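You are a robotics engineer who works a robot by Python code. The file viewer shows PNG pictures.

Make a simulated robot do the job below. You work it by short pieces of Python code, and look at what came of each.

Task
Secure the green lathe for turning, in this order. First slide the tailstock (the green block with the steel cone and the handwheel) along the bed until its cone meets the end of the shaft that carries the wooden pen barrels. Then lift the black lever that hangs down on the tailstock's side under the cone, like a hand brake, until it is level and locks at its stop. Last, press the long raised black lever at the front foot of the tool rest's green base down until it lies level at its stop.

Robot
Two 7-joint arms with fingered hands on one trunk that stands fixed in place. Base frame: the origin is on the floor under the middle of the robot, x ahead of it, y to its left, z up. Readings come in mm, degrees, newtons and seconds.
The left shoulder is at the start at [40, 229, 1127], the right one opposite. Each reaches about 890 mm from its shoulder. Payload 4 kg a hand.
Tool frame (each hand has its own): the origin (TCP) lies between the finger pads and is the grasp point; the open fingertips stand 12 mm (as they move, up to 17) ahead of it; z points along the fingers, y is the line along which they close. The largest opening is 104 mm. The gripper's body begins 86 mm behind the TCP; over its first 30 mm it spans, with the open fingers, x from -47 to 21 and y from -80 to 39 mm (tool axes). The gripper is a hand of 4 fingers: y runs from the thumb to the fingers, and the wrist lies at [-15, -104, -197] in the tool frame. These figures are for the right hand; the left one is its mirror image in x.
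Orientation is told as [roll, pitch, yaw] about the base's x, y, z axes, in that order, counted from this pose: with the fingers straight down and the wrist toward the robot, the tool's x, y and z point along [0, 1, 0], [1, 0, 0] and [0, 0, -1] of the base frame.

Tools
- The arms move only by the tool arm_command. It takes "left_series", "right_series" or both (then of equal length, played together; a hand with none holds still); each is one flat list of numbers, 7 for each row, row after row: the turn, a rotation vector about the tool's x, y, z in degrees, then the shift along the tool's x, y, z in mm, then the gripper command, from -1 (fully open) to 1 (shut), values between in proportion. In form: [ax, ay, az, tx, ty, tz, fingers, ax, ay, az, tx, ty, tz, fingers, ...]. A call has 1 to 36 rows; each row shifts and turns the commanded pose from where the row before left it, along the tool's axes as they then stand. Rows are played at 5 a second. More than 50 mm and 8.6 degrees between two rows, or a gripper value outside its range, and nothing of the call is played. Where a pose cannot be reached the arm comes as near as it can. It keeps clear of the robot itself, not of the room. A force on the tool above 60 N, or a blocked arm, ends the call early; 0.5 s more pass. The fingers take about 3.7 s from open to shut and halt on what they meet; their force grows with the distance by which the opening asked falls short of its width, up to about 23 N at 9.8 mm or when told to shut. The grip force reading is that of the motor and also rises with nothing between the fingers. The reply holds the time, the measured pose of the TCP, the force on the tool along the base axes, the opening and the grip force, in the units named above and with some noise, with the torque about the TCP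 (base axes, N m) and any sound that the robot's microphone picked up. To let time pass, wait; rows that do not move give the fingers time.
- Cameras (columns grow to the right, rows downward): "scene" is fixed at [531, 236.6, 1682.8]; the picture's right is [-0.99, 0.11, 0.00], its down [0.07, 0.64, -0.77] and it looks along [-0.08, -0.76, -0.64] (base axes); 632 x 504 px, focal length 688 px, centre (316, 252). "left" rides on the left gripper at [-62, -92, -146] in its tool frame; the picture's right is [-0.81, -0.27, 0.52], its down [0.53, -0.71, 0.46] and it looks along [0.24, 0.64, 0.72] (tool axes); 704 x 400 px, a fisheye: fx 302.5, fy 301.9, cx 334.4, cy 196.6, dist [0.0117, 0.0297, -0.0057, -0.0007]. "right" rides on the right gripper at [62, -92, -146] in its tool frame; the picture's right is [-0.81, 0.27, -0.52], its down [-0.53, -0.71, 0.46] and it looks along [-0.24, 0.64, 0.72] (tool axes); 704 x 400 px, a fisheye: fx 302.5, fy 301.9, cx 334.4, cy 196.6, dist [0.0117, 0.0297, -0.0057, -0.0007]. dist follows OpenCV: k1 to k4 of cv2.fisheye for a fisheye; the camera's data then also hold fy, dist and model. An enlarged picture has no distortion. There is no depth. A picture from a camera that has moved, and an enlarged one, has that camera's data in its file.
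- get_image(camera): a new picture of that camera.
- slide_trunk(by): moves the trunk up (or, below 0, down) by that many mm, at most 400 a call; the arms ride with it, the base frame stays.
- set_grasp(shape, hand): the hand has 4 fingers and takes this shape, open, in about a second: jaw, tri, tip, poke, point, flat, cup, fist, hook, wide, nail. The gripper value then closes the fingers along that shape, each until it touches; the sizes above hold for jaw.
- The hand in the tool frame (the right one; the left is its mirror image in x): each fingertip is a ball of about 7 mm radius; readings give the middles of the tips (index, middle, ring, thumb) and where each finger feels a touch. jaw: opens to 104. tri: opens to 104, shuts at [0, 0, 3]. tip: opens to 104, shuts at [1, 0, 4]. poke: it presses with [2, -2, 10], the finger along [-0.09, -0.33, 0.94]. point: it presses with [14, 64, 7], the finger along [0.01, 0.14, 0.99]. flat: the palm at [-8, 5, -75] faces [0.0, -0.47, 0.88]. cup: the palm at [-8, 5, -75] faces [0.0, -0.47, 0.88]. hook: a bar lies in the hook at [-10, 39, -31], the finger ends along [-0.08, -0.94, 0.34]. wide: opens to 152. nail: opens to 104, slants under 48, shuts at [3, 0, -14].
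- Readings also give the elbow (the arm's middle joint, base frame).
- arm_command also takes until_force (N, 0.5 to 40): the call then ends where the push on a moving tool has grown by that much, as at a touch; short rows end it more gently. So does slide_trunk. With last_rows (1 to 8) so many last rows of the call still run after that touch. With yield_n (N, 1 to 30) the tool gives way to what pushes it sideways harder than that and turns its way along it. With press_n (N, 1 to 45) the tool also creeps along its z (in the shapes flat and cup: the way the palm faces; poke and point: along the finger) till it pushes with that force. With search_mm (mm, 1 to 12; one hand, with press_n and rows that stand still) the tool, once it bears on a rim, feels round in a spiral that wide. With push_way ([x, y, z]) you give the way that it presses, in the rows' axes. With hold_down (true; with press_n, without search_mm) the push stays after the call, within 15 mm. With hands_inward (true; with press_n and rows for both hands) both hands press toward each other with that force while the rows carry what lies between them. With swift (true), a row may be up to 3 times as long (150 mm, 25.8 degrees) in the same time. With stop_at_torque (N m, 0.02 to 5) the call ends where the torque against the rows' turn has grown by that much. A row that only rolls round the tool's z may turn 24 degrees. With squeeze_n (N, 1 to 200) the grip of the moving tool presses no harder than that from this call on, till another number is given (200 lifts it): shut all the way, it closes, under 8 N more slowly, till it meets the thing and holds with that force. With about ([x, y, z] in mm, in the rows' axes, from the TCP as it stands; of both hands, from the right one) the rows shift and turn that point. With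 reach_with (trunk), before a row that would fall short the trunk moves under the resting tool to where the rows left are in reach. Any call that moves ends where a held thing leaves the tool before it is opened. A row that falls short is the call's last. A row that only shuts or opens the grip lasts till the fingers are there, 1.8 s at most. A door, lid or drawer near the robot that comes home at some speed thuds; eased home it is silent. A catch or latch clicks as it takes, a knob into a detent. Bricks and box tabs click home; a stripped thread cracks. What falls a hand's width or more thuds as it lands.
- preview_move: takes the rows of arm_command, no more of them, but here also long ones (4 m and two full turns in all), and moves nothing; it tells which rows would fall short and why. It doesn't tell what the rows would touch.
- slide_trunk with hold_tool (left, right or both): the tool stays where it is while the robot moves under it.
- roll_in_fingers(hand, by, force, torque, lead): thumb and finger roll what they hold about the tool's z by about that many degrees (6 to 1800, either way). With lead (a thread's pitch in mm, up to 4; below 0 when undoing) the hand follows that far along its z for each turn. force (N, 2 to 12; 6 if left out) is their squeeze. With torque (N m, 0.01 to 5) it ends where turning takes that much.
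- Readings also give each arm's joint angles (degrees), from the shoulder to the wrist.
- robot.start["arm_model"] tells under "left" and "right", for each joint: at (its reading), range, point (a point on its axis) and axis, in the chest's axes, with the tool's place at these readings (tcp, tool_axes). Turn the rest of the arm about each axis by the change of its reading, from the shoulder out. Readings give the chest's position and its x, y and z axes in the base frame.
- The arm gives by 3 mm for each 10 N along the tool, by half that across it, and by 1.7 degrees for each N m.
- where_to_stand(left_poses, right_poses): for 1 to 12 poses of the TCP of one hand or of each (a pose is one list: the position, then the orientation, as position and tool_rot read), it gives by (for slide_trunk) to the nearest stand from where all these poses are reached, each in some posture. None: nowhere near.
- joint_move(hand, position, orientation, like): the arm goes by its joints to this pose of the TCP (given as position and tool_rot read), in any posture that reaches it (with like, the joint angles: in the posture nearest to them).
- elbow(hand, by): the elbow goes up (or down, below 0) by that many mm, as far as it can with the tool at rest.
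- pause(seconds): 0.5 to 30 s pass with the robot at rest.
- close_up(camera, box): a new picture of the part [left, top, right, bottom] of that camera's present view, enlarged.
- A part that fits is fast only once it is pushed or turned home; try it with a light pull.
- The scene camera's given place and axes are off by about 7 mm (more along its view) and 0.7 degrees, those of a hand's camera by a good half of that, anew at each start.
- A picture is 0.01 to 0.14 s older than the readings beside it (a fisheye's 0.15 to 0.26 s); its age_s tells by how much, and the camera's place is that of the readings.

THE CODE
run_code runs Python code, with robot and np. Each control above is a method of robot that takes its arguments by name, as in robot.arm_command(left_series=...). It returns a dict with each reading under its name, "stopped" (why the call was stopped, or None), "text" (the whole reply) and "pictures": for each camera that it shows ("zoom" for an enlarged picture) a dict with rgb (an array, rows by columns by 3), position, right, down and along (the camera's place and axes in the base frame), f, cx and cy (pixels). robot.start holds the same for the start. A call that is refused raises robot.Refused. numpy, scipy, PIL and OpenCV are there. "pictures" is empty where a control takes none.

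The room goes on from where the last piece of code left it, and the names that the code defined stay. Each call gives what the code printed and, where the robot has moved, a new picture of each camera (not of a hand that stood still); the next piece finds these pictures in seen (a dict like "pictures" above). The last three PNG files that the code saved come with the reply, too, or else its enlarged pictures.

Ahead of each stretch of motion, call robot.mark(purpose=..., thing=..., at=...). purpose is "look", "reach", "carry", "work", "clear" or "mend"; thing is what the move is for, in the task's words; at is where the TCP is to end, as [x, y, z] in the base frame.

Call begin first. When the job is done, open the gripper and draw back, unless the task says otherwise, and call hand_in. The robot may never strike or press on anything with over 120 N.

Request:
begin()

```text
The code runs in /workdir/runs/start0.
clock: 0.0
left_position: [487.7, -7.3, 1171.5]
left_tool_rot: [0.0, 0.1, 0.2]
left_contact_force: [-0.3, 0.6, 0.5]
left_wrist_torque: [0.03, 0.03, -0.02]
left_width: 103.6
left_finger_force: 0.0
left_shape: jaw
left_fingertips: [[-5.9, 57.6, 3.3], [10.8, 59.3, 3.5], [27.9, 59.7, -0.6], [-0.1, -59.5, 1.9]]
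left_joint angles: [112.1, 17.2, -72.4, 101.7, 77.5, -105.3, 80.5]
left_elbow: [348.9, 303.0, 1262.9]
right_position: [307.7, -420.7, 1182.3]
right_tool_rot: [0.2, 0.1, -0.1]
right_contact_force: [0.5, -0.1, 0.1]
right_wrist_torque: [0.0, 0.01, 0.01]
right_width: 103.7
right_finger_force: 0.1
right_shape: jaw
right_fingertips: [[6.5, 58.2, 2.9], [-10.4, 58.7, 4.8], [-28.4, 58.9, -0.1], [-0.6, -58.7, 2.6]]
right_joint angles: [59.6, 116.4, -16.8, 125.0, 114.3, -81.9, 24.5]
right_elbow: [-67.4, -544.4, 1226.5]
trunk travel left (down, up): [-333.0, 174.0]
chest position: [15.0, -0.3, 1127.4]
chest axes: [[0.9999, 0.0002, -0.0133], [-0.0002, 1.0, 0.0], [0.0133, 0.0, 0.9999]]
at 0 s; pictures: scene, right, left
```

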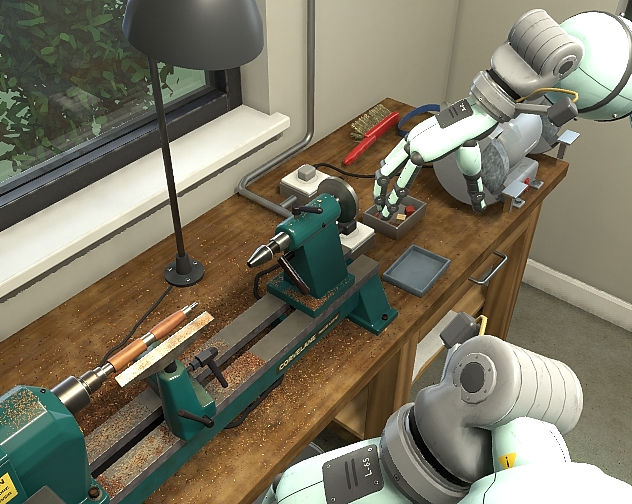

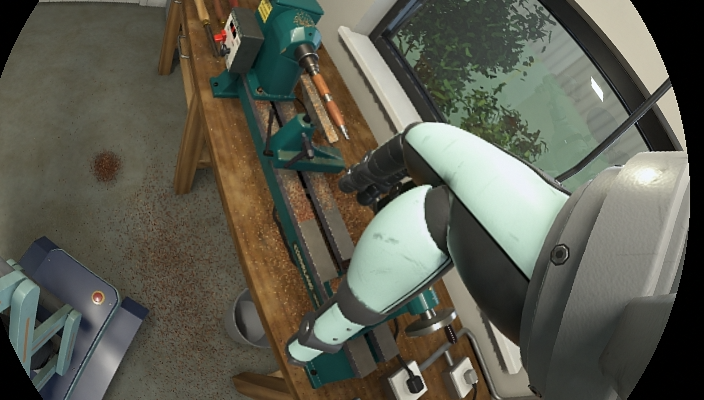

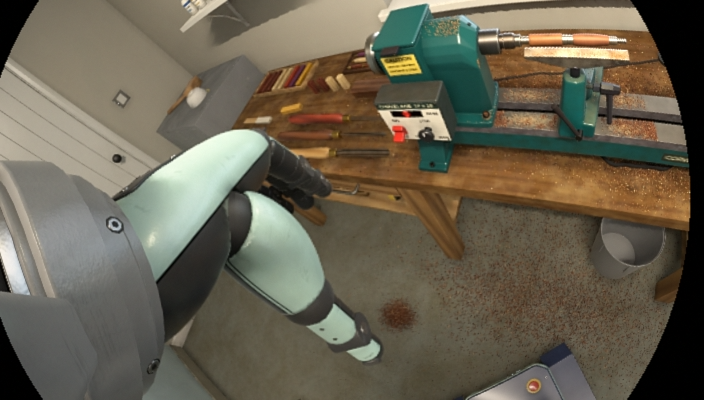

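```python
import json
from PIL import Image
S=robot.start
print(S.keys())
for k,p in S['pictures'].items():
    print(k,{a:(b if a!='rgb' else b.shape) for a,b in p.items()})
print(json.dumps(S['arm_model'],default=str))
r=robot.close_up(camera='scene',box=[230,160,410,340])
print(r['text'])
r=robot.close_up(camera='scene',box=[80,290,260,470])
r=robot.close_up(camera='left',box=[500,10,690,180])
```

```text
dict_keys(['stopped', 'text', 'clock', 'left_position', 'left_tool_rot', 'left_contact_force', 'left_wrist_torque', 'left_width', 'left_finger_force', 'left_shape', 'left_fingertips', 'left_joint angles', 'left_elbow', 'right_position', 'right_tool_rot', 'right_contact_force', 'right_wrist_torque', 'right_width', 'right_finger_force', 'right_shape', 'right_fingertips', 'right_joint angles', 'right_elbow', 'trunk travel left (down, up)', 'chest position', 'chest axes', 'pictures', 'arm_model'])
scene {'position': array([ 531. ,  236.6, 1682.8]), 'right': array([-0.9939,  0.1105,  0.    ]), 'down': array([ 0.071 ,  0.6385, -0.7663]), 'along': array([-0.0847, -0.7616, -0.6425]), 'f': 688.5, 'cx': 316.0, 'cy': 252.0, 'age_s': 0.016, 'rgb': (504, 632, 3)}
right {'position': array([ 212.5, -358.5, 1329.7]), 'right': array([ 0.2746, -0.8121,  0.5149]), 'down': array([-0.7141, -0.5308, -0.4564]), 'along': array([ 0.644 , -0.2423, -0.7256]), 'f': 302.5, 'cx': 334.4, 'cy': 196.6, 'fy': 301.9, 'dist': array([ 0.0117,  0.0297, -0.0057, -0.0007]), 'model': 'fisheye', 'age_s': 0.169, 'rgb': (400, 704, 3)}
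left {'position': array([ 398.2,  -71.2, 1317.5]), 'right': array([-0.2735, -0.8108, -0.5174]), 'down': array([-0.7142,  0.5316, -0.4553]), 'along': array([ 0.6443,  0.245 , -0.7245]), 'f': 302.5, 'cx': 334.4, 'cy': 196.6, 'fy': 301.9, 'dist': array([ 0.0117,  0.0297, -0.0057, -0.0007]), 'model': 'fisheye', 'age_s': 0.252, 'rgb': (400, 704, 3)}
{"left": {"at": [112.1, 17.22, -72.38, 101.67, 77.46, -105.34, 80.53], "range": [[-66.0, 170.0], [-23.0, 147.0], [-147.0, 147.0], [2.0, 144.0], [-164.0, 164.0], [-115.0, 115.0], [-172.0, 172.0]], "point": [[25.0, 158.0, 0.7], [25.0, 228.9, 0.7], [116.0, 259.5, 39.1], [332.6, 303.2, 140.4], [355.8, 210.4, 184.7], [347.5, 6.3, 250.2], [381.7, 6.4, 207.2]], "axis": [[0.0, -1.0, 0.0], [-0.3886, 0.0, 0.9214], [-0.8801, -0.296, -0.3712], [0.4529, -0.2892, -0.8433], [0.0386, 0.9514, -0.3055], [-0.7711, -0.1661, -0.6146], [-0.6231, -0.0016, 0.7822]], "slides": [false, false, false, false, false, false, false], "tcp": [457.2, -8.4, 55.9], "tool_axes": [[-0.0022, 1.0, 0.0002], [0.9996, 0.0022, 0.0269], [0.0269, 0.0003, -0.9996]]}, "right": {"at": [59.61, 116.39, -16.77, 125.01, 114.26, -81.91, 24.49], "range": [[-66.0, 170.0], [-23.0, 147.0], [-147.0, 147.0], [2.0, 144.0], [-164.0, 164.0], [-115.0, 115.0], [-172.0, 172.0]], "point": [[25.0, -157.9, 0.7], [25.0, -228.9, 0.7], [-14.9, -321.5, 23.4], [-86.9, -541.4, 97.8], [-4.2, -524.7, 161.1], [166.0, -436.9, 257.9], [200.2, -436.8, 214.8]], "axis": [[0.0, -1.0, 0.0], [-0.4943, 0.0, -0.8693], [-0.3863, -0.8958, 0.2197], [-0.603, 0.4255, 0.6748], [0.7933, 0.4089, 0.4511], [0.3243, -0.9108, 0.2553], [0.6218, 0.0018, -0.7832]], "slides": [false, false, false, false, false, false, false], "tcp": [275.4, -421.5, 63.4], "tool_axes": [[0.0005, 1.0, 0.0027], [0.9997, -0.0005, 0.0252], [0.0252, 0.0027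, -0.9997]]}}
2.80 times; it has an f, cx and cy of its own
at 0 s; pictures: 002_zoom.png, 003_zoom.png, 004_zoom.png
```

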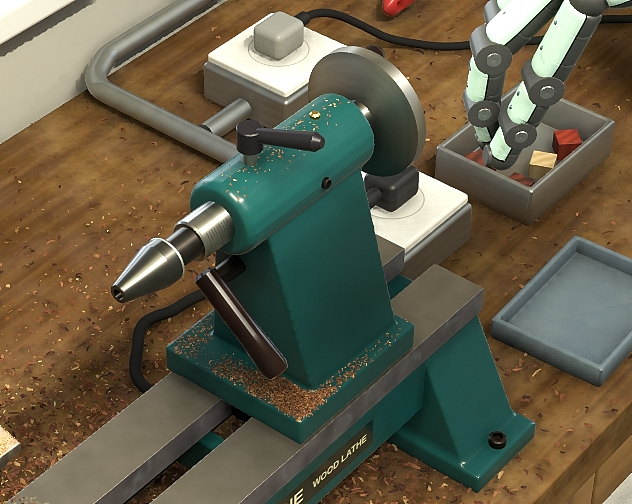

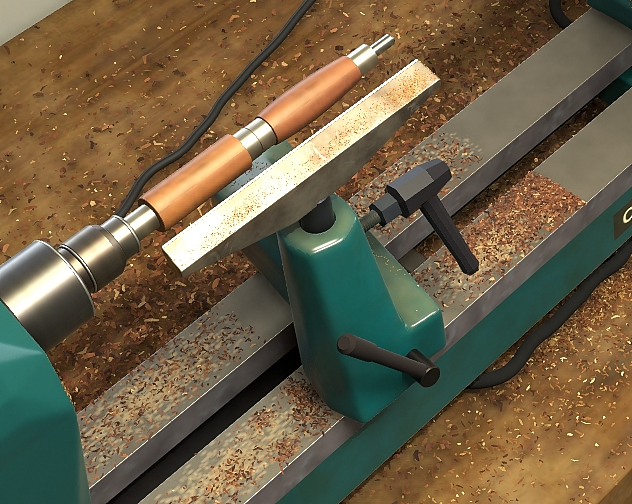

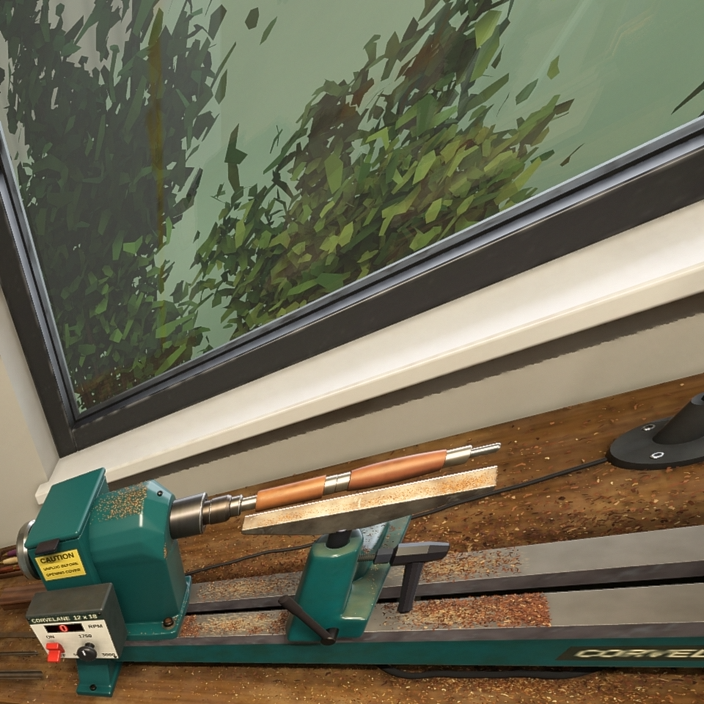

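```python
import cv2
from scipy.spatial.transform import Rotation as Rot
Z={}
def cu(name,cam,box):
    r=robot.close_up(camera=cam,box=box)
    p=r['pictures']['zoom']; Z[name]=p
    print(name,r['text'].split('\n')[0],{a:(np.round(b,3) if a not in('rgb','model') else (b.shape if a=='rgb' else b)) for a,b in p.items()})
    return p
def ray(p,u,v):
    if p.get('model')=='fisheye':
        K=np.array([[p['f'],0,p['cx']],[0,p['fy'],p['cy']],[0,0,1]])
        x=(u-p['cx'])/p['f'];y=(v-p['cy'])/p['fy'];rd=np.hypot(x,y);th=rd;k=p['dist']
        for i in range(30): th=th-(th*(1+k[0]*th**2+k[1]*th**4+k[2]*th**6+k[3]*th**8)-rd)/(1+3*k[0]*th**2+5*k[1]*th**4+7*k[2]*th**6+9*k[3]*th**8)
        d=np.array([np.sin(th)*x/rd,np.sin(th)*y/rd,np.cos(th)])
    else:
        d=np.array([(u-p['cx'])/p['f'],(v-p['cy'])/p.get('fy',p['f']),1])
    d=d[0]*np.array(p['right'])+d[1]*np.array(p['down'])+d[2]*np.array(p['along'])
    return np.array(p['position'],float),d/np.linalg.norm(d)
def proj(p,X):
    d=np.array(X,float)-p['position'];x,y,z=d@p['right'],d@p['down'],d@p['along']
    if p.get('model')=='fisheye':
        r=np.hypot(x,y);th=np.arctan2(r,z);k=p['dist'];td=th*(1+k[0]*th**2+k[1]*th**4+k[2]*th**6+k[3]*th**8)
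        return np.array([p['cx']+p['f']*td*x/r,p['cy']+p['fy']*td*y/r])
    return np.array([p['cx']+p['f']*x/z,p['cy']+p.get('fy',p['f'])*y/z])
def tri(*obs):
    A=np.zeros((3,3));b=np.zeros(3);rs=[]
    for p,u,v in obs:
        o,d=ray(p,u,v);M=np.eye(3)-np.outer(d,d);A+=M;b+=M@o;rs.append((o,M))
    X=np.linalg.solve(A,b)
    return np.round(X,1),[round(float(np.linalg.norm(M@(X-o))),1) for o,M in rs]
cu('r1','right',[265,95,365,195])
cu('r2','right',[300,260,460,400])
cu('l1','left',[545,60,635,150])
```

```text
r1 6.65 times; it has an f, cx and cy of its own {'position': array([ 212.5, -358.5, 1329.7]), 'right': array([ 0.275, -0.812,  0.515]), 'down': array([-0.714, -0.531, -0.456]), 'along': array([ 0.644, -0.242, -0.726]), 'f': np.float64(2012.4), 'cx': np.float64(489.4), 'cy': np.float64(714.6), 'age_s': np.float64(0.169), 'rgb': (704, 704, 3)}
r2 3.58 times; it has an f, cx and cy of its own {'position': array([ 212.5, -358.5, 1329.7]), 'right': array([ 0.275, -0.812,  0.515]), 'down': array([-0.714, -0.531, -0.456]), 'along': array([ 0.644, -0.242, -0.726]), 'f': np.float64(1081.5), 'cx': np.float64(144.3), 'cy': np.float64(-217.8), 'age_s': np.float64(0.169), 'rgb': (704, 704, 3)}
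l1 3.08 times; it has an f, cx and cy of its own {'position': array([ 398.2,  -71.2, 1317.5]), 'right': array([-0.274, -0.811, -0.517]), 'down': array([-0.714,  0.532, -0.455]), 'along': array([ 0.644,  0.245, -0.724]), 'f': np.float64(932.4), 'cx': np.float64(-773.7), 'cy': np.float64(774.0), 'age_s': np.float64(0.252), 'rgb': (704, 704, 3)}
at 0 s; pictures: 005_zoom.png, 006_zoom.png, 007_zoom.png
```

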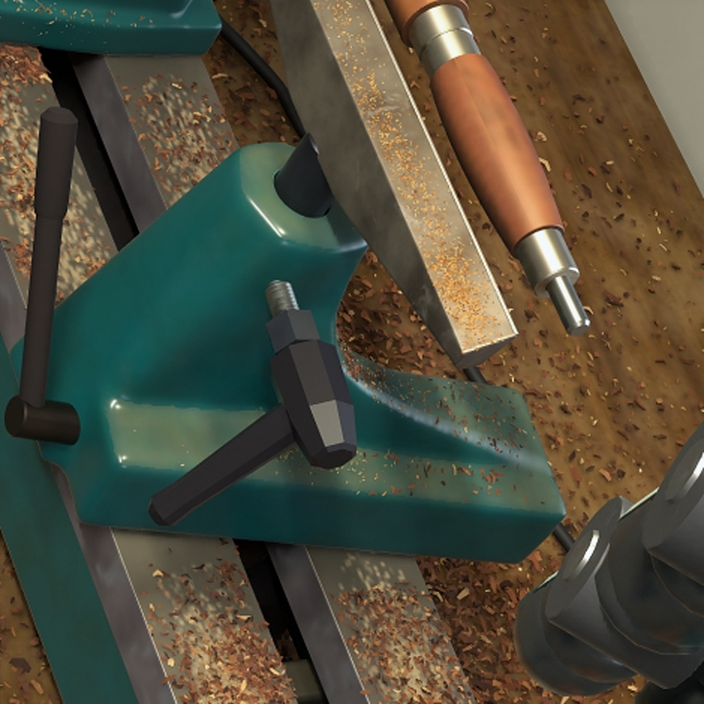

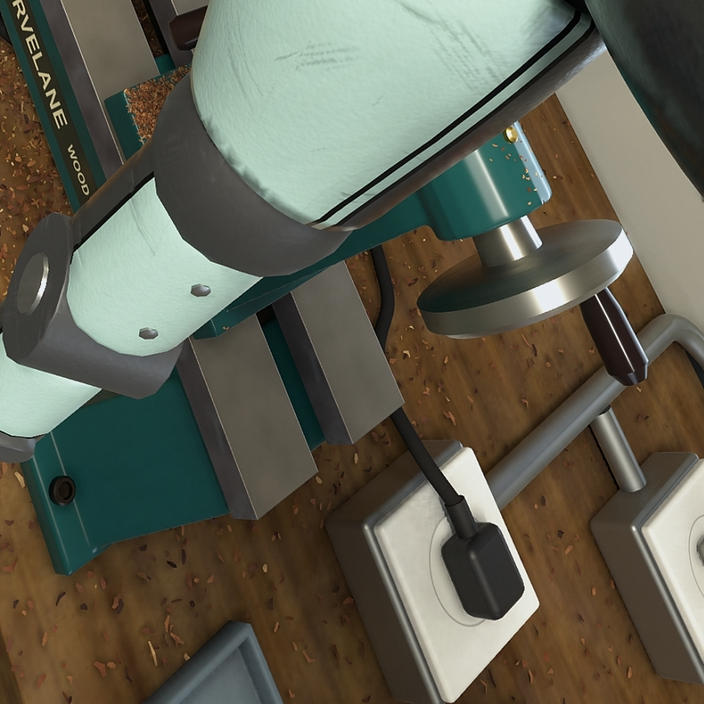

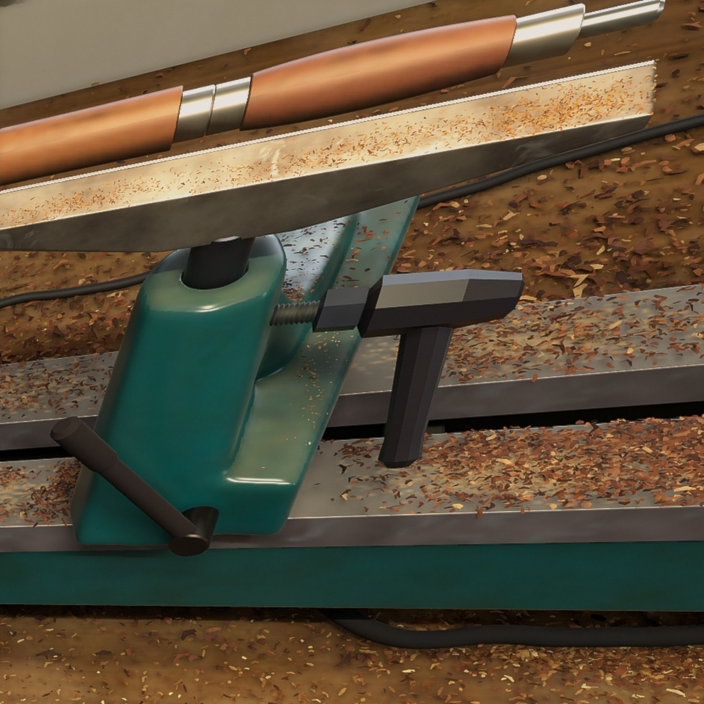

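```python
cu('s1','scene',[235,190,355,310])
cu('s2','scene',[130,290,270,445])
cu('s3','scene',[270,160,410,340])
```

```text
s1 4.20 times; it has an f, cx and cy of its own {'position': array([ 531. ,  236.6, 1682.8]), 'right': array([-0.994,  0.11 ,  0.   ]), 'down': array([ 0.071,  0.638, -0.766]), 'along': array([-0.085, -0.762, -0.642]), 'f': np.float64(2891.8), 'cx': np.float64(404.2), 'cy': np.float64(260.4), 'age_s': np.float64(0.016), 'rgb': (504, 632, 3)}
s2 3.25 times; it has an f, cx and cy of its own {'position': array([ 531. ,  236.6, 1682.8]), 'right': array([-0.994,  0.11 ,  0.   ]), 'down': array([ 0.071,  0.638, -0.766]), 'along': array([-0.085, -0.762, -0.642]), 'f': np.float64(2238.8), 'cx': np.float64(693.2), 'cy': np.float64(-123.6), 'age_s': np.float64(0.016), 'rgb': (504, 632, 3)}
s3 2.80 times; it has an f, cx and cy of its own {'position': array([ 531. ,  236.6, 1682.8]), 'right': array([-0.994,  0.11 ,  0.   ]), 'down': array([ 0.071,  0.638, -0.766]), 'along': array([-0.085, -0.762, -0.642]), 'f': np.float64(1927.9), 'cx': np.float64(248.8), 'cy': np.float64(257.6), 'age_s': np.float64(0.016), 'rgb': (504, 632, 3)}
at 0 s; pictures: 008_zoom.png, 009_zoom.png, 010_zoom.png
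```

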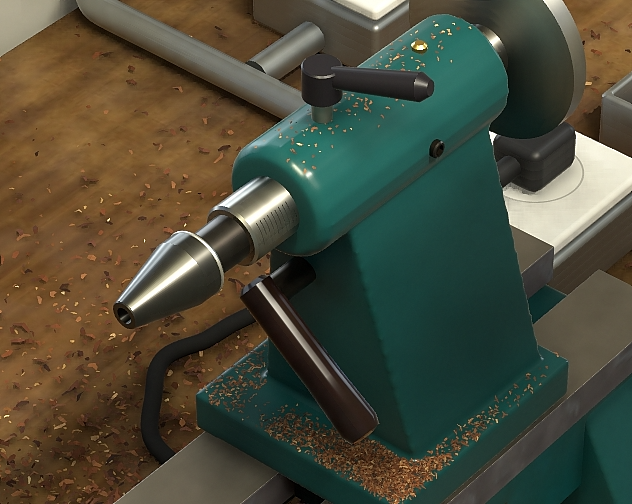

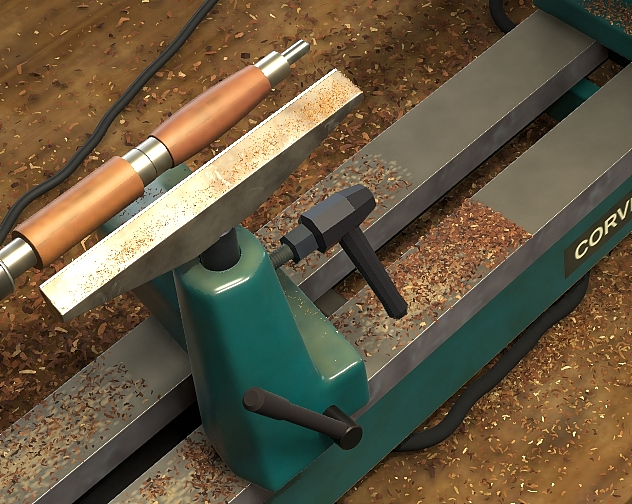

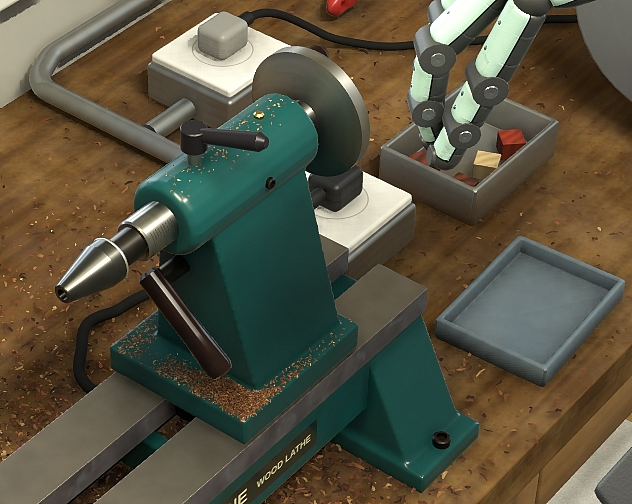

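```python
P={}
def T(n,*o):
    X,e=tri(*[(Z[a],u,v) for a,u,v in o]);P[n]=X;print(n,X,e)
    if len(o)>2:
        import itertools
        for c in itertools.combinations(o,2): print('    ',[a[0] for a in c],tri(*[(Z[a],u,v) for a,u,v in c]))
T('shaft_end',('s2',305,46),('r1',580,327),('l1',661,7))
T('lev2_tip',('s2',253,399),('r1',58,116),('l1',66,431))
T('lev2_hubface',('s2',350,437),('r1',13,417),('l1',188,547))
T('rest_corner',('s2',334,69),('r1',517,334),('l1',654,61))
T('small_lever_tip',('s2',399,313),('r1',158,512),('l1',398,463))
T('post',('s2',221,255),('r1',305,190),('l1',216,272))
T('bolt',('s3',441,437),('r2',62,490))
T('bed_front_corner',('s3',427,289),('r2',254,519))
T('bed_front_inner',('s3',380,264),('r2',317,471))
T('oiler',('s3',259,115),('r2',511,133))
T('rear_inner',('s3',349,249),('r2',352,443))
T('ts_base_FL',('s3',243,421),('r2',124,91))
```

```text
shaft_end [ 615.3 -450.8 1018.6] [5.9, 2.8, 4.6]
     ['s2', 'r1'] (array([ 617. , -450.5, 1020.5]), [3.9, 3.9])
     ['s2', 'l1'] (array([ 621.8, -471.1, 1002.4]), [2.6, 2.6])
     ['r1', 'l1'] (array([ 610.2, -446.7, 1020.1]), [1.5, 1.5])
lev2_tip [ 637.1 -314.2  958.5] [8.7, 3.6, 6.1]
     ['s2', 'r1'] (array([ 639.1, -314.5,  961.3]), [5.8, 5.8])
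     ['s2', 'l1'] (array([ 644.3, -328.3,  941.7]), [5.9, 5.9])
     ['r1', 'l1'] (array([ 631. , -310.6,  960. ]), [1.8, 1.8])
lev2_hubface [ 605.9 -346.   885.3] [9.4, 4.6, 5.5]
     ['s2', 'r1'] (array([ 607.9, -346.4,  887.4]), [6.8, 6.8])
     ['s2', 'l1'] (array([ 612.9, -362.6,  864.6]), [6.1, 6.1])
     ['r1', 'l1'] (array([ 600. , -342.1,  887.2]), [0.7, 0.7])
rest_corner [ 602.9 -437.8 1015.7] [6.6, 3.2, 4.6]
     ['s2', 'r1'] (array([ 604.6, -437.6, 1017.7]), [4.6, 4.6])
     ['s2', 'l1'] (array([ 609.6, -458.9,  998.4]), [3.1, 3.1])
     ['r1', 'l1'] (array([ 598. , -433.6, 1016.9]), [1.2, 1.2])
small_lever_tip [ 583.6 -392.1  909.2] [8.1, 3.7, 5.3]
     ['s2', 'r1'] (array([ 585.8, -392.4,  911.1]), [5.7, 5.7])
     ['s2', 'l1'] (array([ 590.5, -413.5,  885.1]), [4.8, 4.8])
     ['r1', 'l1'] (array([ 578.2, -388.2,  911.3]), [1.1, 1.1])
post [ 651.9 -377.5  973.5] [7.2, 2.9, 5.6]
     ['s2', 'r1'] (array([ 653.5, -377.5,  976.2]), [4.7, 4.7])
     ['s2', 'l1'] (array([ 659.2, -393.4,  957.1]), [4.7, 4.7])
     ['r1', 'l1'] (array([ 646.5, -373.7,  974.8]), [2.0, 2.0])
bolt [ 299.9 -642.6  768.1] [6.7, 6.7]
bed_front_corner [ 306.1 -696.9  851.9] [5.3, 5.3]
bed_front_inner [ 334.  -724.7  853.6] [4.0, 4.0]
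oiler [ 425.8 -650.1 1037.3] [2.3, 2.3]
rear_inner [ 352.2 -743.3  852.9] [3.9, 3.9]
ts_base_FL [ 442.5 -559.3  881. ] [5.4, 5.4]
at 0 s; pictures: none, as the robot has not moved
```

```python
R0=np.array([[0,1,0],[1,0,0],[0,0,-1.]]).T
def Rtool(rpy): return Rot.from_euler('xyz',rpy,degrees=True).as_matrix()@R0
def rpy_of(R): return Rot.from_matrix(R@R0.T).as_euler('xyz',degrees=True)
def tips(r,h):
    R=Rtool(r[h+'_tool_rot']);return np.array(r[h+'_position'])+np.array(r[h+'_fingertips'])@R.T
def overlay(p,pts,fn,rad=7,scale=1):
    im=np.ascontiguousarray(p['rgb'].copy())
    for X in pts:
        q=proj(p,X);d=(np.array(X)-p['position'])@p['along']
        cv2.circle(im,(int(round(q[0])),int(round(q[1]))),max(1,int(rad*p['f']/d)),(255,0,0),1)
        cv2.circle(im,(int(round(q[0])),int(round(q[1]))),1,(255,255,0),-1)
    Image.fromarray(im).save(fn)
tp=tips(S,'right');print(tp)
cu('s4','scene',[365,140,505,230]);overlay(Z['s4'],tp,'a.png')
cu('r3','right',[325,140,415,230]);overlay(Z['r3'],tp,'b.png')
cu('r4','right',[270,300,360,390]);overlay(Z['r4'],tp,'c.png')
```

```text
[[ 365.90616313 -414.29149582 1179.32113317]
 [ 366.37325826 -431.18560159 1177.36128306]
 [ 366.55025446 -449.20293247 1182.19806505]
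 [ 248.99460599 -421.18846121 1179.80037619]]
s4 4.51 times; it has an f, cx and cy of its own {'position': array([ 531. ,  236.6, 1682.8]), 'right': array([-0.994,  0.11 ,  0.   ]), 'down': array([ 0.071,  0.638, -0.766]), 'along': array([-0.085, -0.762, -0.642]), 'f': np.float64(3108.2), 'cx': np.float64(-221.2), 'cy': np.float64(554.5), 'age_s': np.float64(0.016), 'rgb': (504, 632, 3)}
r3 7.57 times; it has an f, cx and cy of its own {'position': array([ 212.5, -358.5, 1329.7]), 'right': array([ 0.275, -0.812,  0.515]), 'down': array([-0.714, -0.531, -0.456]), 'along': array([ 0.644, -0.242, -0.726]), 'f': np.float64(2290.3), 'cx': np.float64(72.0), 'cy': np.float64(444.0), 'age_s': np.float64(0.169), 'rgb': (704, 704, 3)}
r4 5.93 times; it has an f, cx and cy of its own {'position': array([ 212.5, -358.5, 1329.7]), 'right': array([ 0.275, -0.812,  0.515]), 'down': array([-0.714, -0.531, -0.456]), 'along': array([ 0.644, -0.242, -0.726]), 'f': np.float64(1794.7), 'cx': np.float64(487.8), 'cy': np.float64(-640.0), 'age_s': np.float64(0.169), 'rgb': (704, 704, 3)}
at 0 s; pictures: a.png, b.png, c.png
```

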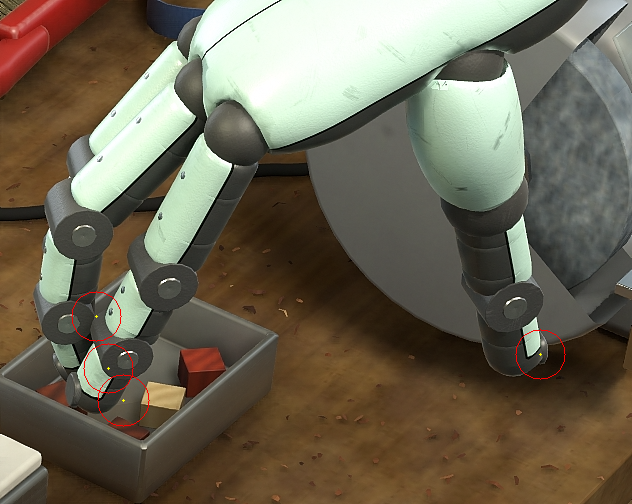

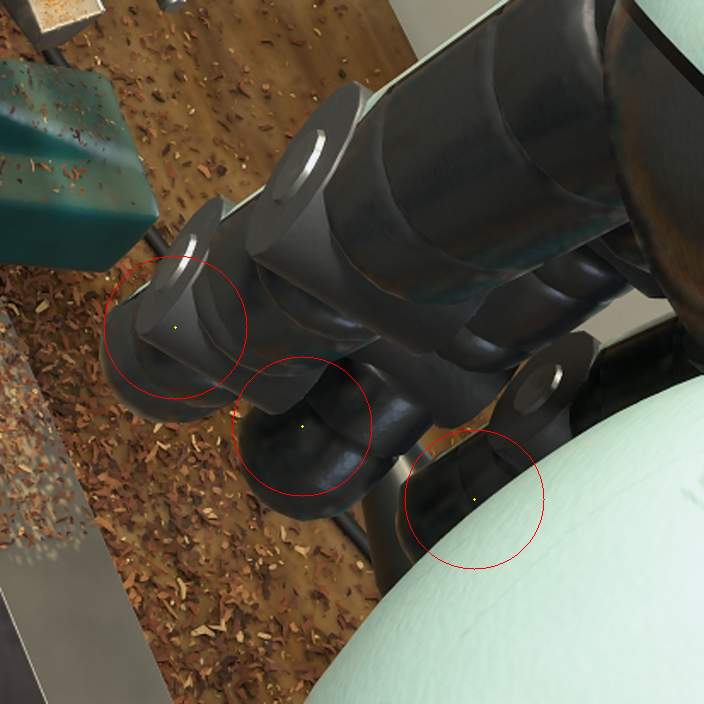

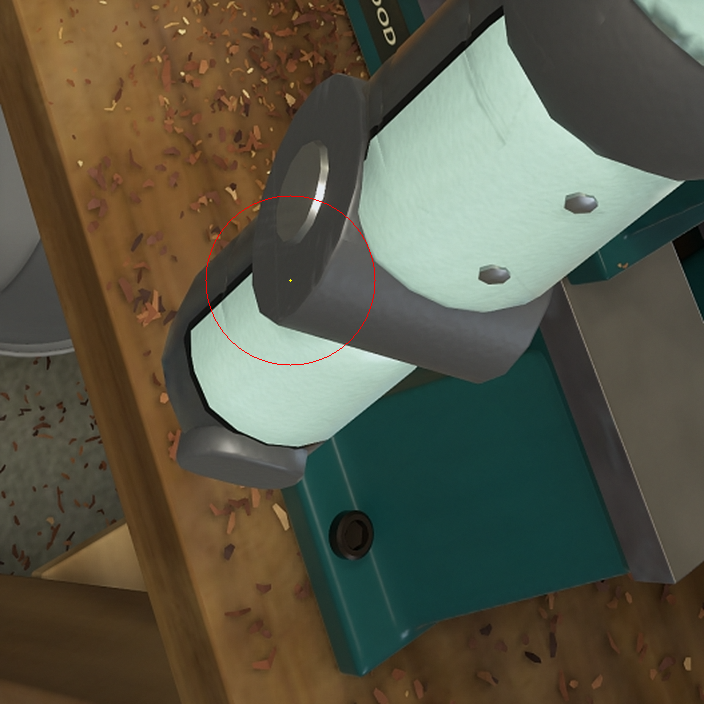

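```python
from scipy.optimize import least_squares
def camname(n): return {'s':'scene','r':'right','l':'left'}[n[0]]
CAL={c:np.zeros(6) for c in('scene','right','left')}
def corr(p,c):
    B=np.array([p['right'],p['down'],p['along']]).T
    U,_,Vt=np.linalg.svd(B);B=U@Vt
    B2=B@Rot.from_rotvec(np.radians(c[3:])).as_matrix()
    q=dict(p);q['position']=np.array(p['position'])+B@c[:3];q['right'],q['down'],q['along']=B2.T
    return q
def C(n): return corr(Z[n],CAL[camname(n)])
OBS={
'shaft_end':[('s2',305,46),('r1',580,327),('l1',661,7)],
'lev2_tip':[('s2',253,399),('r1',58,116),('l1',66,431)],
'lev2_hubface':[('s2',350,437),('r1',13,417),('l1',188,547)],
'rest_corner':[('s2',334,69),('r1',517,334),('l1',654,61)],
'small_lever_tip':[('s2',399,313),('r1',158,512),('l1',398,463)],
'bolt':[('s3',441,437),('r2',62,490)],
'bed_front_corner':[('s3',427,289),('r2',254,519)],
'bed_front_inner':[('s3',380,264),('r2',317,471)],
'oiler':[('s3',259,115),('r2',511,133)],
'rear_inner':[('s3',349,249),('r2',352,443)],
'ts_base_FL':[('s3',243,421),('r2',124,91)]}
KNOWN=[('s4',97,388,tp[0],1.5),('s4',513,347,tp[3],1.5),('r3',172,350,tp[0],1.0),('r3',310,450,tp[1],1.0),('r4',255,345,tp[3],2.0)]
def BA(verbose=True):
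    names=list(OBS)
    X0=[tri(*[(C(a),u,v) for a,u,v in OBS[n]])[0] for n in names]
    x0=np.concatenate([CAL['scene'],CAL['right'],CAL['left']]+X0)
    def res(x):
        cal={'scene':x[:6],'right':x[6:12],'left':x[12:18]};cc={}
        def g(a):
            if a not in cc: cc[a]=corr(Z[a],cal[camname(a)])
            return cc[a]
        r=list(x[:6]/np.array([5,5,8,.45,.45,.45]))+list(x[6:12]/np.array([2.5,2.5,4,.25,.25,.25]))+list(x[12:18]/np.array([2.5,2.5,4,.25,.25,.25]))
        Xs={n:x[18+3*i:21+3*i] for i,n in enumerate(names)}
        for n in names:
            for a,u,v in OBS[n]:
                p=g(a);X=Xs[n];d=(X-p['position'])@p['along']
                r+=list((proj(p,X)-[u,v])*d/p['f']/0.7)
        for a,u,v,X,s in KNOWN:
            p=g(a);d=(X-p['position'])@p['along'];r+=list((proj(p,X)-[u,v])*d/p['f']/s)
        return np.array(r)
    s=least_squares(res,x0,loss='soft_l1',f_scale=2)
    for i,c in enumerate(('scene','right','left')): CAL[c]=s.x[6*i:6*i+6];print(c,np.round(CAL[c],2))
    for i,n in enumerate(names):
        P[n]=s.x[18+3*i:21+3*i]
        if verbose: print(n,np.round(P[n],1),tri(*[(C(a),u,v) for a,u,v in OBS[n]])[1])
    print('cost',s.cost)
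BA()
def onplane(n,u,v,nrm,d):
    o,r=ray(C(n),u,v);nrm=np.array(nrm,float);return o+r*(d-o@nrm)/(r@nrm)
zb=np.mean([P[k][2] for k in('bed_front_corner','bed_front_inner','rear_inner')]);print(zb)
for a in [('s3',427,289),('s3',357,347),('s3',170,503),('s2',631,149),('s2',530,234),('s2',370,378),('s2',232,502),('l1',703,507),('l1',300,518),('l1',0,526),('r1',113,532),('r1',172,700)]:
    print(a,np.round(onplane(*a,[0,0,1],zb),1))
```

```text
scene [ 3.02  4.05 -4.44  0.01  0.27 -0.6 ]
right [ 0.51 -1.84  6.44  0.09 -0.07 -0.02]
left [-0.25 -2.52  0.51  0.21 -0.07 -0.02]
shaft_end [ 611.2 -445.8 1022. ] [0.5, 0.3, 0.3]
lev2_tip [ 633.9 -311.6  960.9] [0.3, 0.4, 0.7]
lev2_hubface [ 602.6 -342.8  889.1] [0.5, 0.5, 0.1]
rest_corner [ 599.2 -433.  1018.9] [0.1, 0.2, 0.2]
small_lever_tip [ 580.3 -388.1  913.4] [0.2, 0.2, 0.0]
bolt [ 298.2 -627.6  784.6] [0.2, 0.2]
bed_front_corner [ 304.7 -676.5  870.7] [0.3, 0.3]
bed_front_inner [ 331.7 -702.9  872.6] [0.4, 0.4]
oiler [ 421.  -635.  1046.2] [0.0, 0.0]
rear_inner [ 349.3 -720.8  871.7] [0.3, 0.3]
ts_base_FL [ 437.7 -549.4  890.1] [0.0, 0.0]
cost 7.473237360848528
871.6758960132523
('s3', 427, 289) [ 305.1 -675.9  871.7]
('s3', 357, 347) [ 358.3 -625.7  871.7]
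('s3', 170, 503) [ 483.8 -506.4  871.7]
('s2', 631, 149) [ 468.8 -513.2  871.7]
('s2', 530, 234) [ 521.1 -463.4  871.7]
('s2', 370, 378) [ 596.  -386.8  871.7]
('s2', 232, 502) [ 653.7 -328.   871.7]
('l1', 703, 507) [ 533.2 -449.5  871.7]
('l1', 300, 518) [ 598.5 -385.1  871.7]
('l1', 0, 526) [ 665.1 -319.4  871.7]
('r1', 113, 532) [ 601.3 -383.   871.7]
('r1', 172, 700) [ 561.2 -420.9  871.7]
at 0 s; pictures: none, as the robot has not moved
```

```python
yawL=np.radians(44.7)
RL=Rot.from_euler('z',yawL).as_matrix();OL=np.array([611.2,-445.8,0])
def toL(X): return (np.array(X,float)-OL)@RL
def toB(X): return np.array(X,float)@RL.T+OL
for k in P: print(k,np.round(toL(P[k]),1))
def onL(n,u,v,ax,val):
    nrm=RL[:,ax];return np.round(toL(onplane(n,u,v,nrm,val+OL@nrm)),1)
print('cone tip',onL('s1',124,315,1,0))
print('quill face ctr',onL('s1',272,207,1,0))
print('top lever hub top',onL('s1',321,65,1,0))
print('top lever base',onL('s1',322,118,1,0))
print('lever hub @face',onL('s1',303,268,1,0))
print('lever hub @handle',onL('s1',264,297,1,0))
print('base top corners',[onL('s3',*a,2,890) for a in[(110,347),(243,421),(357,324)]])
print('column foot',[onL('s3',*a,2,890) for a in[(158,332),(256,390),(339,326)]])
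print('wheel ctr',onL('s3',308,112,1,0),onL('r2',512,253,1,0))
print('wheel handle',onL('r2',632,378,1,0),onL('r2',600,300,1,0))
print('barrel rear',onL('r2',497,215,1,0))
print('lamp base',onL('s2',1,1,2,770) , np.round(toL(onplane('s2',(184-316)*3.2517+693.2,(272-252)*3.2517-123.6,[0,0,1],780))))
cu('s5','scene',[265,235,325,305])
cu('r5','right',[315,245,375,305])
```

```text
shaft_end [   0.   -0. 1022.]
lev2_tip [110.5  79.4 960.9]
lev2_hubface [ 66.4  79.3 889.1]
rest_corner [5.0000e-01 1.7500e+01 1.0189e+03]
small_lever_tip [ 18.6  62.7 913.4]
post [ 77.   19.9 973.5]
bolt [-350.4   90.9  784.6]
bed_front_corner [-380.1   51.6  870.7]
bed_front_inner [-379.5   13.9  872.6]
oiler [-2.6830e+02 -7.0000e-01  1.0462e+03]
rear_inner [-379.6  -11.3  871.7]
ts_base_FL [-196.2   48.4  890.1]
cone tip [-104.6    0.  1022.2]
quill face ctr [-182.6   -0.  1022.1]
top lever hub top [-210.6   -0.  1070.2]
top lever base [-210.9   -0.  1046.2]
lever hub @face [-199.2   -0.   982.4]
lever hub @handle [-177.    -0.   982.7]
base top corners [array([-193.9,  -53.8,  890. ]), array([-196.3,   48.3,  890. ]), array([-306.5,   48.8,  890. ])]
column foot [array([-222.6,  -40.3,  890. ]), array([-221.3,   37.8,  890. ]), array([-298. ,   41.4,  890. ])]
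wheel ctr [-313.6   -0.  1023.7] [-308.7    0.  1021.9]
wheel handle [-355.2   -0.  1047.5] [-329.     0.  1049.9]
barrel rear [-294.6   -0.  1023.2]
lamp base [ -73.1 -373.8  770. ] [-202. -285.  780.]
s5 7.20 times; it has an f, cx and cy of its own {'position': array([ 531. ,  236.6, 1682.8]), 'right': array([-0.994,  0.11 ,  0.   ]), 'down': array([ 0.071,  0.638, -0.766]), 'along': array([-0.085, -0.762, -0.642]), 'f': np.float64(4957.4), 'cx': np.float64(467.2), 'cy': np.float64(122.4), 'age_s': np.float64(0.016), 'rgb': (504, 632, 3)}
r5 8.68 times; it has an f, cx and cy of its own {'position': array([ 212.5, -358.5, 1329.7]), 'right': array([ 0.275, -0.812,  0.515]), 'down': array([-0.714, -0.531, -0.456]), 'along': array([ 0.644, -0.242, -0.726]), 'f': np.float64(2626.2), 'cx': np.float64(255.1), 'cy': np.float64(-355.1), 'age_s': np.float64(0.169), 'rgb': (704, 704, 3)}
at 0 s; pictures: 014_zoom.png, 015_zoom.png
```

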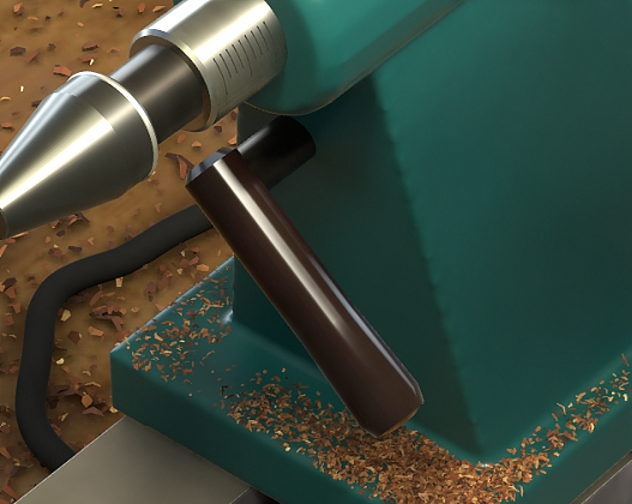

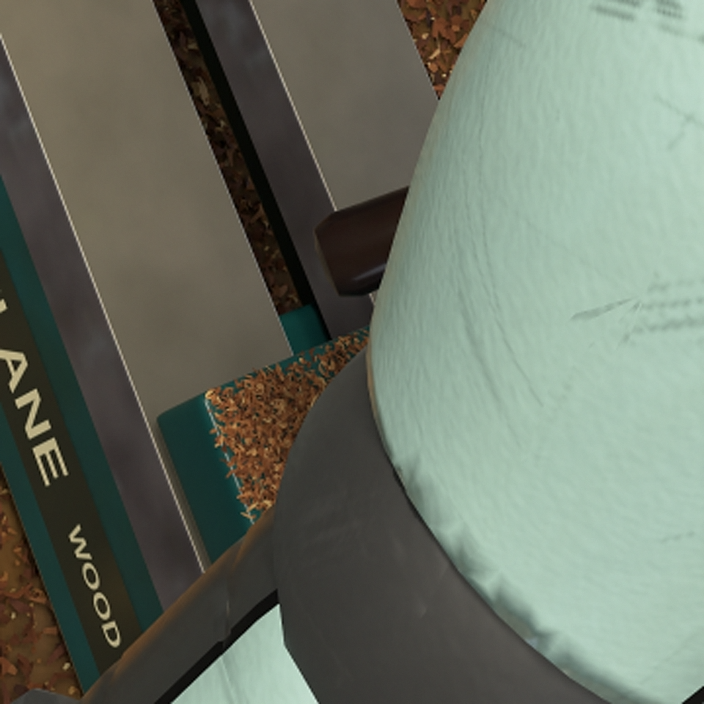

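```python
X,e=tri((C('s5'),397,416),(C('r5'),332,255));print(toL(X),e)
ul=toL(X)[0]
print('top end',onL('s5',211,165,0,ul),'tip',onL('s5',397,416,0,ul))
print('width',np.hypot(238-187,151-187)*np.linalg.norm(X-C('s5')['position'])/4957, np.hypot(422-360,388-425)*np.linalg.norm(X-C('s5')['position'])/4957)
print('hub',onL('s5',298,142,1,0),onL('s5',240,182,1,0))
# column edges
print('col near edge',onL('s5',480,456,2,890),onL('s5',372,80,0,-221),onL('s5',372,80,1,22))
print('col rear edge',onL('s1',541,357,2,890),onL('s1',490,130,0,-298),onL('s1',490,130,1,22))
print('top lever tip',onL('s1',428,87,2,1066),onL('s1',428,87,2,1075))
print('wheel rim',onL('r2',418,310,0,-320),onL('r2',630,245,0,-320))
# lamp
S0=corr(S['pictures']['scene'],CAL['scene']);Z['s0']=S['pictures']['scene'];Z['r0']=S['pictures']['right'];Z['l0']=S['pictures']['left']
b=onplane('s0',184,272,[0,0,1],775);print('lamp base',b,toL(b))
o,d=ray(S0,152,60);t=np.linalg.norm((b-o)[:2])/np.linalg.norm(d[:2]);print('pole',o+t*d)
for zz in(1200,1300,1400):print('shade',onplane('s0',195,42,[0,0,1],zz),toL(onplane('s0',195,42,[0,0,1],zz)))
print('bench front',onL('s0',400,343,2,770),onL('s0',565,165,2,770))
print(toL([40,-229,1127]),toL([40,229,1127]),toL(S['right_position']),toL(S['left_position']))
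```

```text
[-183.57723124   42.38502295  935.3       ] [0.3, 0.3]
top end [-183.6  -10.5  978.4] tip [-183.6   42.5  935.1]
width 13.708416366635841 15.854989048385741
hub [-200.6   -0.   979.6] [-181.3    0.   980.8]
col near edge [-222.3   35.3  890. ] [-221.     4.1  986.5] [-199.7   22.  1009.4]
col rear edge [-301.3   39.7  890. ] [-298.    11.7  995.4] [-284.1   22.  1008.6]
top lever tip [-229.4   34.2 1066. ] [-219.8   41.7 1075. ]
wheel rim [-320.    11.5  974.3] [-320.   -24.8 1053.3]
lamp base [ 668.90998065 -795.9589828   775.        ] [-205.27974975 -289.48571543  775.        ]
pole [ 669.18986022 -795.92115904 1218.34461473]
shade [ 607.27396322 -903.2379553  1200.        ] [-324.5500595  -322.38510448 1200.        ]
shade [ 590.98220589 -665.72129171 1300.        ] [-169.06226904 -142.09884916 1300.        ]
shade [ 574.69044856 -428.20462812 1400.        ] [ -13.57447858   38.18740616 1400.        ]
bench front [-325.  143.  770.] [-1072.9   126.8   770. ]
[-253.51268791  555.88038018 1127.        ] [  68.64208598  881.42653921 1127.        ] [-198.07243328  231.3213591  1182.3       ] [ 220.65484216  398.55481509 1171.5       ]
at 0 s; pictures: none, as the robot has not moved
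```

```python
Rr=Rtool(S['right_tool_rot']);pr=np.array(S['right_position'])
for n,(u,v,x) in dict(dip=(127,359,15),pip=(169,288,18),mcp=(235,132,14),mcp2=(200,85,-10),mcp3=(195,40,-35),pip2=(84,236,-2),tip_=(516,307,9),tmcp=(485,205,0),tcmc=(470,60,0)).items():
    X=onplane('s4',u,v,Rr[:,0],x+pr@Rr[:,0]);print(n,np.round((X-pr)@Rr,1))
print('dip',(tri((C('s4'),127,359),(C('r3'),177,262))[0]-pr)@Rr,'pip',(tri((C('s4'),169,288),(C('r3'),300,163))[0]-pr)@Rr,'thumb ip',(tri((C('s4'),516,307),(C('r4'),301,191))[0]-pr)@Rr)
AM=S['arm_model']
def FK(h,q,st=S):
    m=AM[h];R=np.eye(3);t=np.zeros(3);pts=[]
    for i in range(7):
        a=np.array(m['axis'][i]);p=np.array(m['point'][i]);pts.append(R@p+t)
        Ri=Rot.from_rotvec(a/np.linalg.norm(a)*np.radians(q[i]-m['at'][i])).as_matrix()
        t=t+R@(p-Ri@p);R=R@Ri
    Cx=np.array(st['chest axes']).T;c=np.array(st['chest position'])
    return Cx@(R@np.array(m['tcp'])+t)+c,Cx@R@np.array(m['tool_axes']).T,np.array(pts)@Cx.T+c
print(FK('right',S['right_joint angles'])[:2])
def IK(h,p,R,q0,w=0.02):
    rg=np.array(AM[h]['range'])
    def f(q):
        a,b,_=FK(h,q);return np.r_[a-p,Rot.from_matrix(b@R.T).as_rotvec()*300,w*(q-q0)]
    s=least_squares(f,np.clip(q0,rg[:,0]+1,rg[:,1]-1),bounds=(rg[:,0],rg[:,1]));return s.x,np.linalg.norm(s.fun[:6])
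def handR(yaw,pitch,roll):
    # lathe frame; yaw: hand axis from -v toward +u; pitch: down; roll: 0 palm down, 90 right thumb up, 180 palm up
    y,p,r=np.radians([yaw,pitch,roll])
    a=np.array([np.sin(y)*np.cos(p),-np.cos(y)*np.cos(p),-np.sin(p)])
    n0=np.array([0,0,-1.]);n0=n0-a*(n0@a);n0/=np.linalg.norm(n0)
    n=Rot.from_rotvec(a*r).apply(n0)
    z=.783*a+.622*n;yy=.622*a-.783*n;z/=np.linalg.norm(z);yy/=np.linalg.norm(yy)
    return RL@np.array([np.cross(yy,z),yy,z]).T
print(np.round(RL.T@handR(25,10,90),2))
def rows_between(poses,g=-1):
    out=[]
    for (p0,Ra),(p1,Rb) in zip(poses[:-1],poses[1:]):
        out+=list(np.degrees(Rot.from_matrix(Ra.T@Rb).as_rotvec()))+list(Ra.T@(p1-p0))+[g]
    return [float(x) for x in out]
def lerp(A,B,n,ease=False):
    rv=Rot.from_matrix(A[1].T@B[1]).as_rotvec();o=[]
    for i in range(1,n+1):
        s=i/n
        if ease:s=0.5*s+0.5*(3*s*s-2*s**3)
        o.append((A[0]+(B[0]-A[0])*s,A[1]@Rot.from_rotvec(rv*s).as_matrix()))
    return o
def at(ptL,R,off): return (toB(ptL)-R@np.array(off,float),R)
MID=[-10.5,59,4]
seq=[(pr,Rr),at([-335,15,930],handR(25,10,90),MID),at([-195,15,930],handR(25,10,90),MID),at([-200,80,930],handR(20,15,110),MID),at([-72,25,925],handR(10,18,170),MID),at([-72,45,960],handR(10,18,170),MID),at([-50,110,960],handR(20,20,120),MID),at([95,65,965],handR(20,10,20),MID),at([140,65,900],handR(20,10,0),MID)]
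q=np.array(S['right_joint angles'])
for A,B in zip(seq[:-1],seq[1:]):
    for p_,R_ in lerp(A,B,8): q,e=IK('right',p_,R_,q)
    print(np.round(B[0]),np.round(rpy_of(B[1])),np.round(q),round(e,1),'elbow',np.round(toL(FK('right',q)[2][3])))
```

```text
dip [ 15.   52.8 -13. ]
pip [ 18.   44.4 -37.3]
mcp [ 14.   30.7 -81.3]
mcp2 [-10.   34.4 -80.6]
mcp3 [-35.   30.3 -79.1]
pip2 [ -2.   63.3 -41.2]
tip_ [  9.  -53.6 -18.5]
tmcp [ -0.  -43.4 -45.8]
tcmc [  0.  -32.4 -90.3]
dip [ 14.23320505  52.35446188 -11.94178359] pip [ 16.20085674  43.70980768 -35.62000777] thumb ip [ 10.37376486 -53.45167356 -19.17064413]
(array([ 291.2755335 , -421.69384558, 1186.98452951]), array([[ 5.12606239e-04,  9.99943265e-01,  1.12053454e-02],
       [ 9.99997058e-01, -4.85432597e-04,  3.64086543e-03],
       [ 3.63066203e-03,  1.12049626e-02, -9.99940260e-01]]))
[[ 0.07 -0.45  0.89]
 [-0.16 -0.89 -0.44]
 [ 0.98 -0.11 -0.14]]
[ 343. -617.  947.] [ 82.   6. -72.] [  94.  130. -120.  118.  116.   17.   52.] 0.0 elbow [-593.  494. 1100.]
[ 442. -518.  947.] [ 82.   6. -72.] [  83.  108. -116.  127.  145.   44.   30.] 0.0 elbow [-548.  374. 1124.]
[ 400. -482.  964.] [ 90.  25. -79.] [  84.  112. -119.  142.  157.   55.   37.] 0.0 elbow [-560.  396. 1124.]
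[ 521. -467.  980.] [154.  68. -56.] [  5.  18.  10. 128. 163.  71.  19.] 0.0 elbow [-290.  434.  806.]
[ 507. -453. 1015.] [154.  68. -56.] [  8.  18.   9. 134. 164.  79.  17.] 0.0 elbow [-280.  422.  810.]
[ 488. -362. 1003.] [ 92.  35. -82.] [  9. -11.  16. 144. 164.  78. -65.] 17.5 elbow [-154.  537.  797.]
[ 602. -291.  935.] [ 25. -38. -45.] [  18.   22.  -16.  121.  154.   73. -116.] 0.0 elbow [-249.  379.  830.]
[ 627. -272.  864.] [ -0. -42. -25.] [  20.   23.  -26.  109.  146.   68. -123.] 0.0 elbow [-241.  374.  834.]
at 0 s; pictures: none, as the robot has not moved
```

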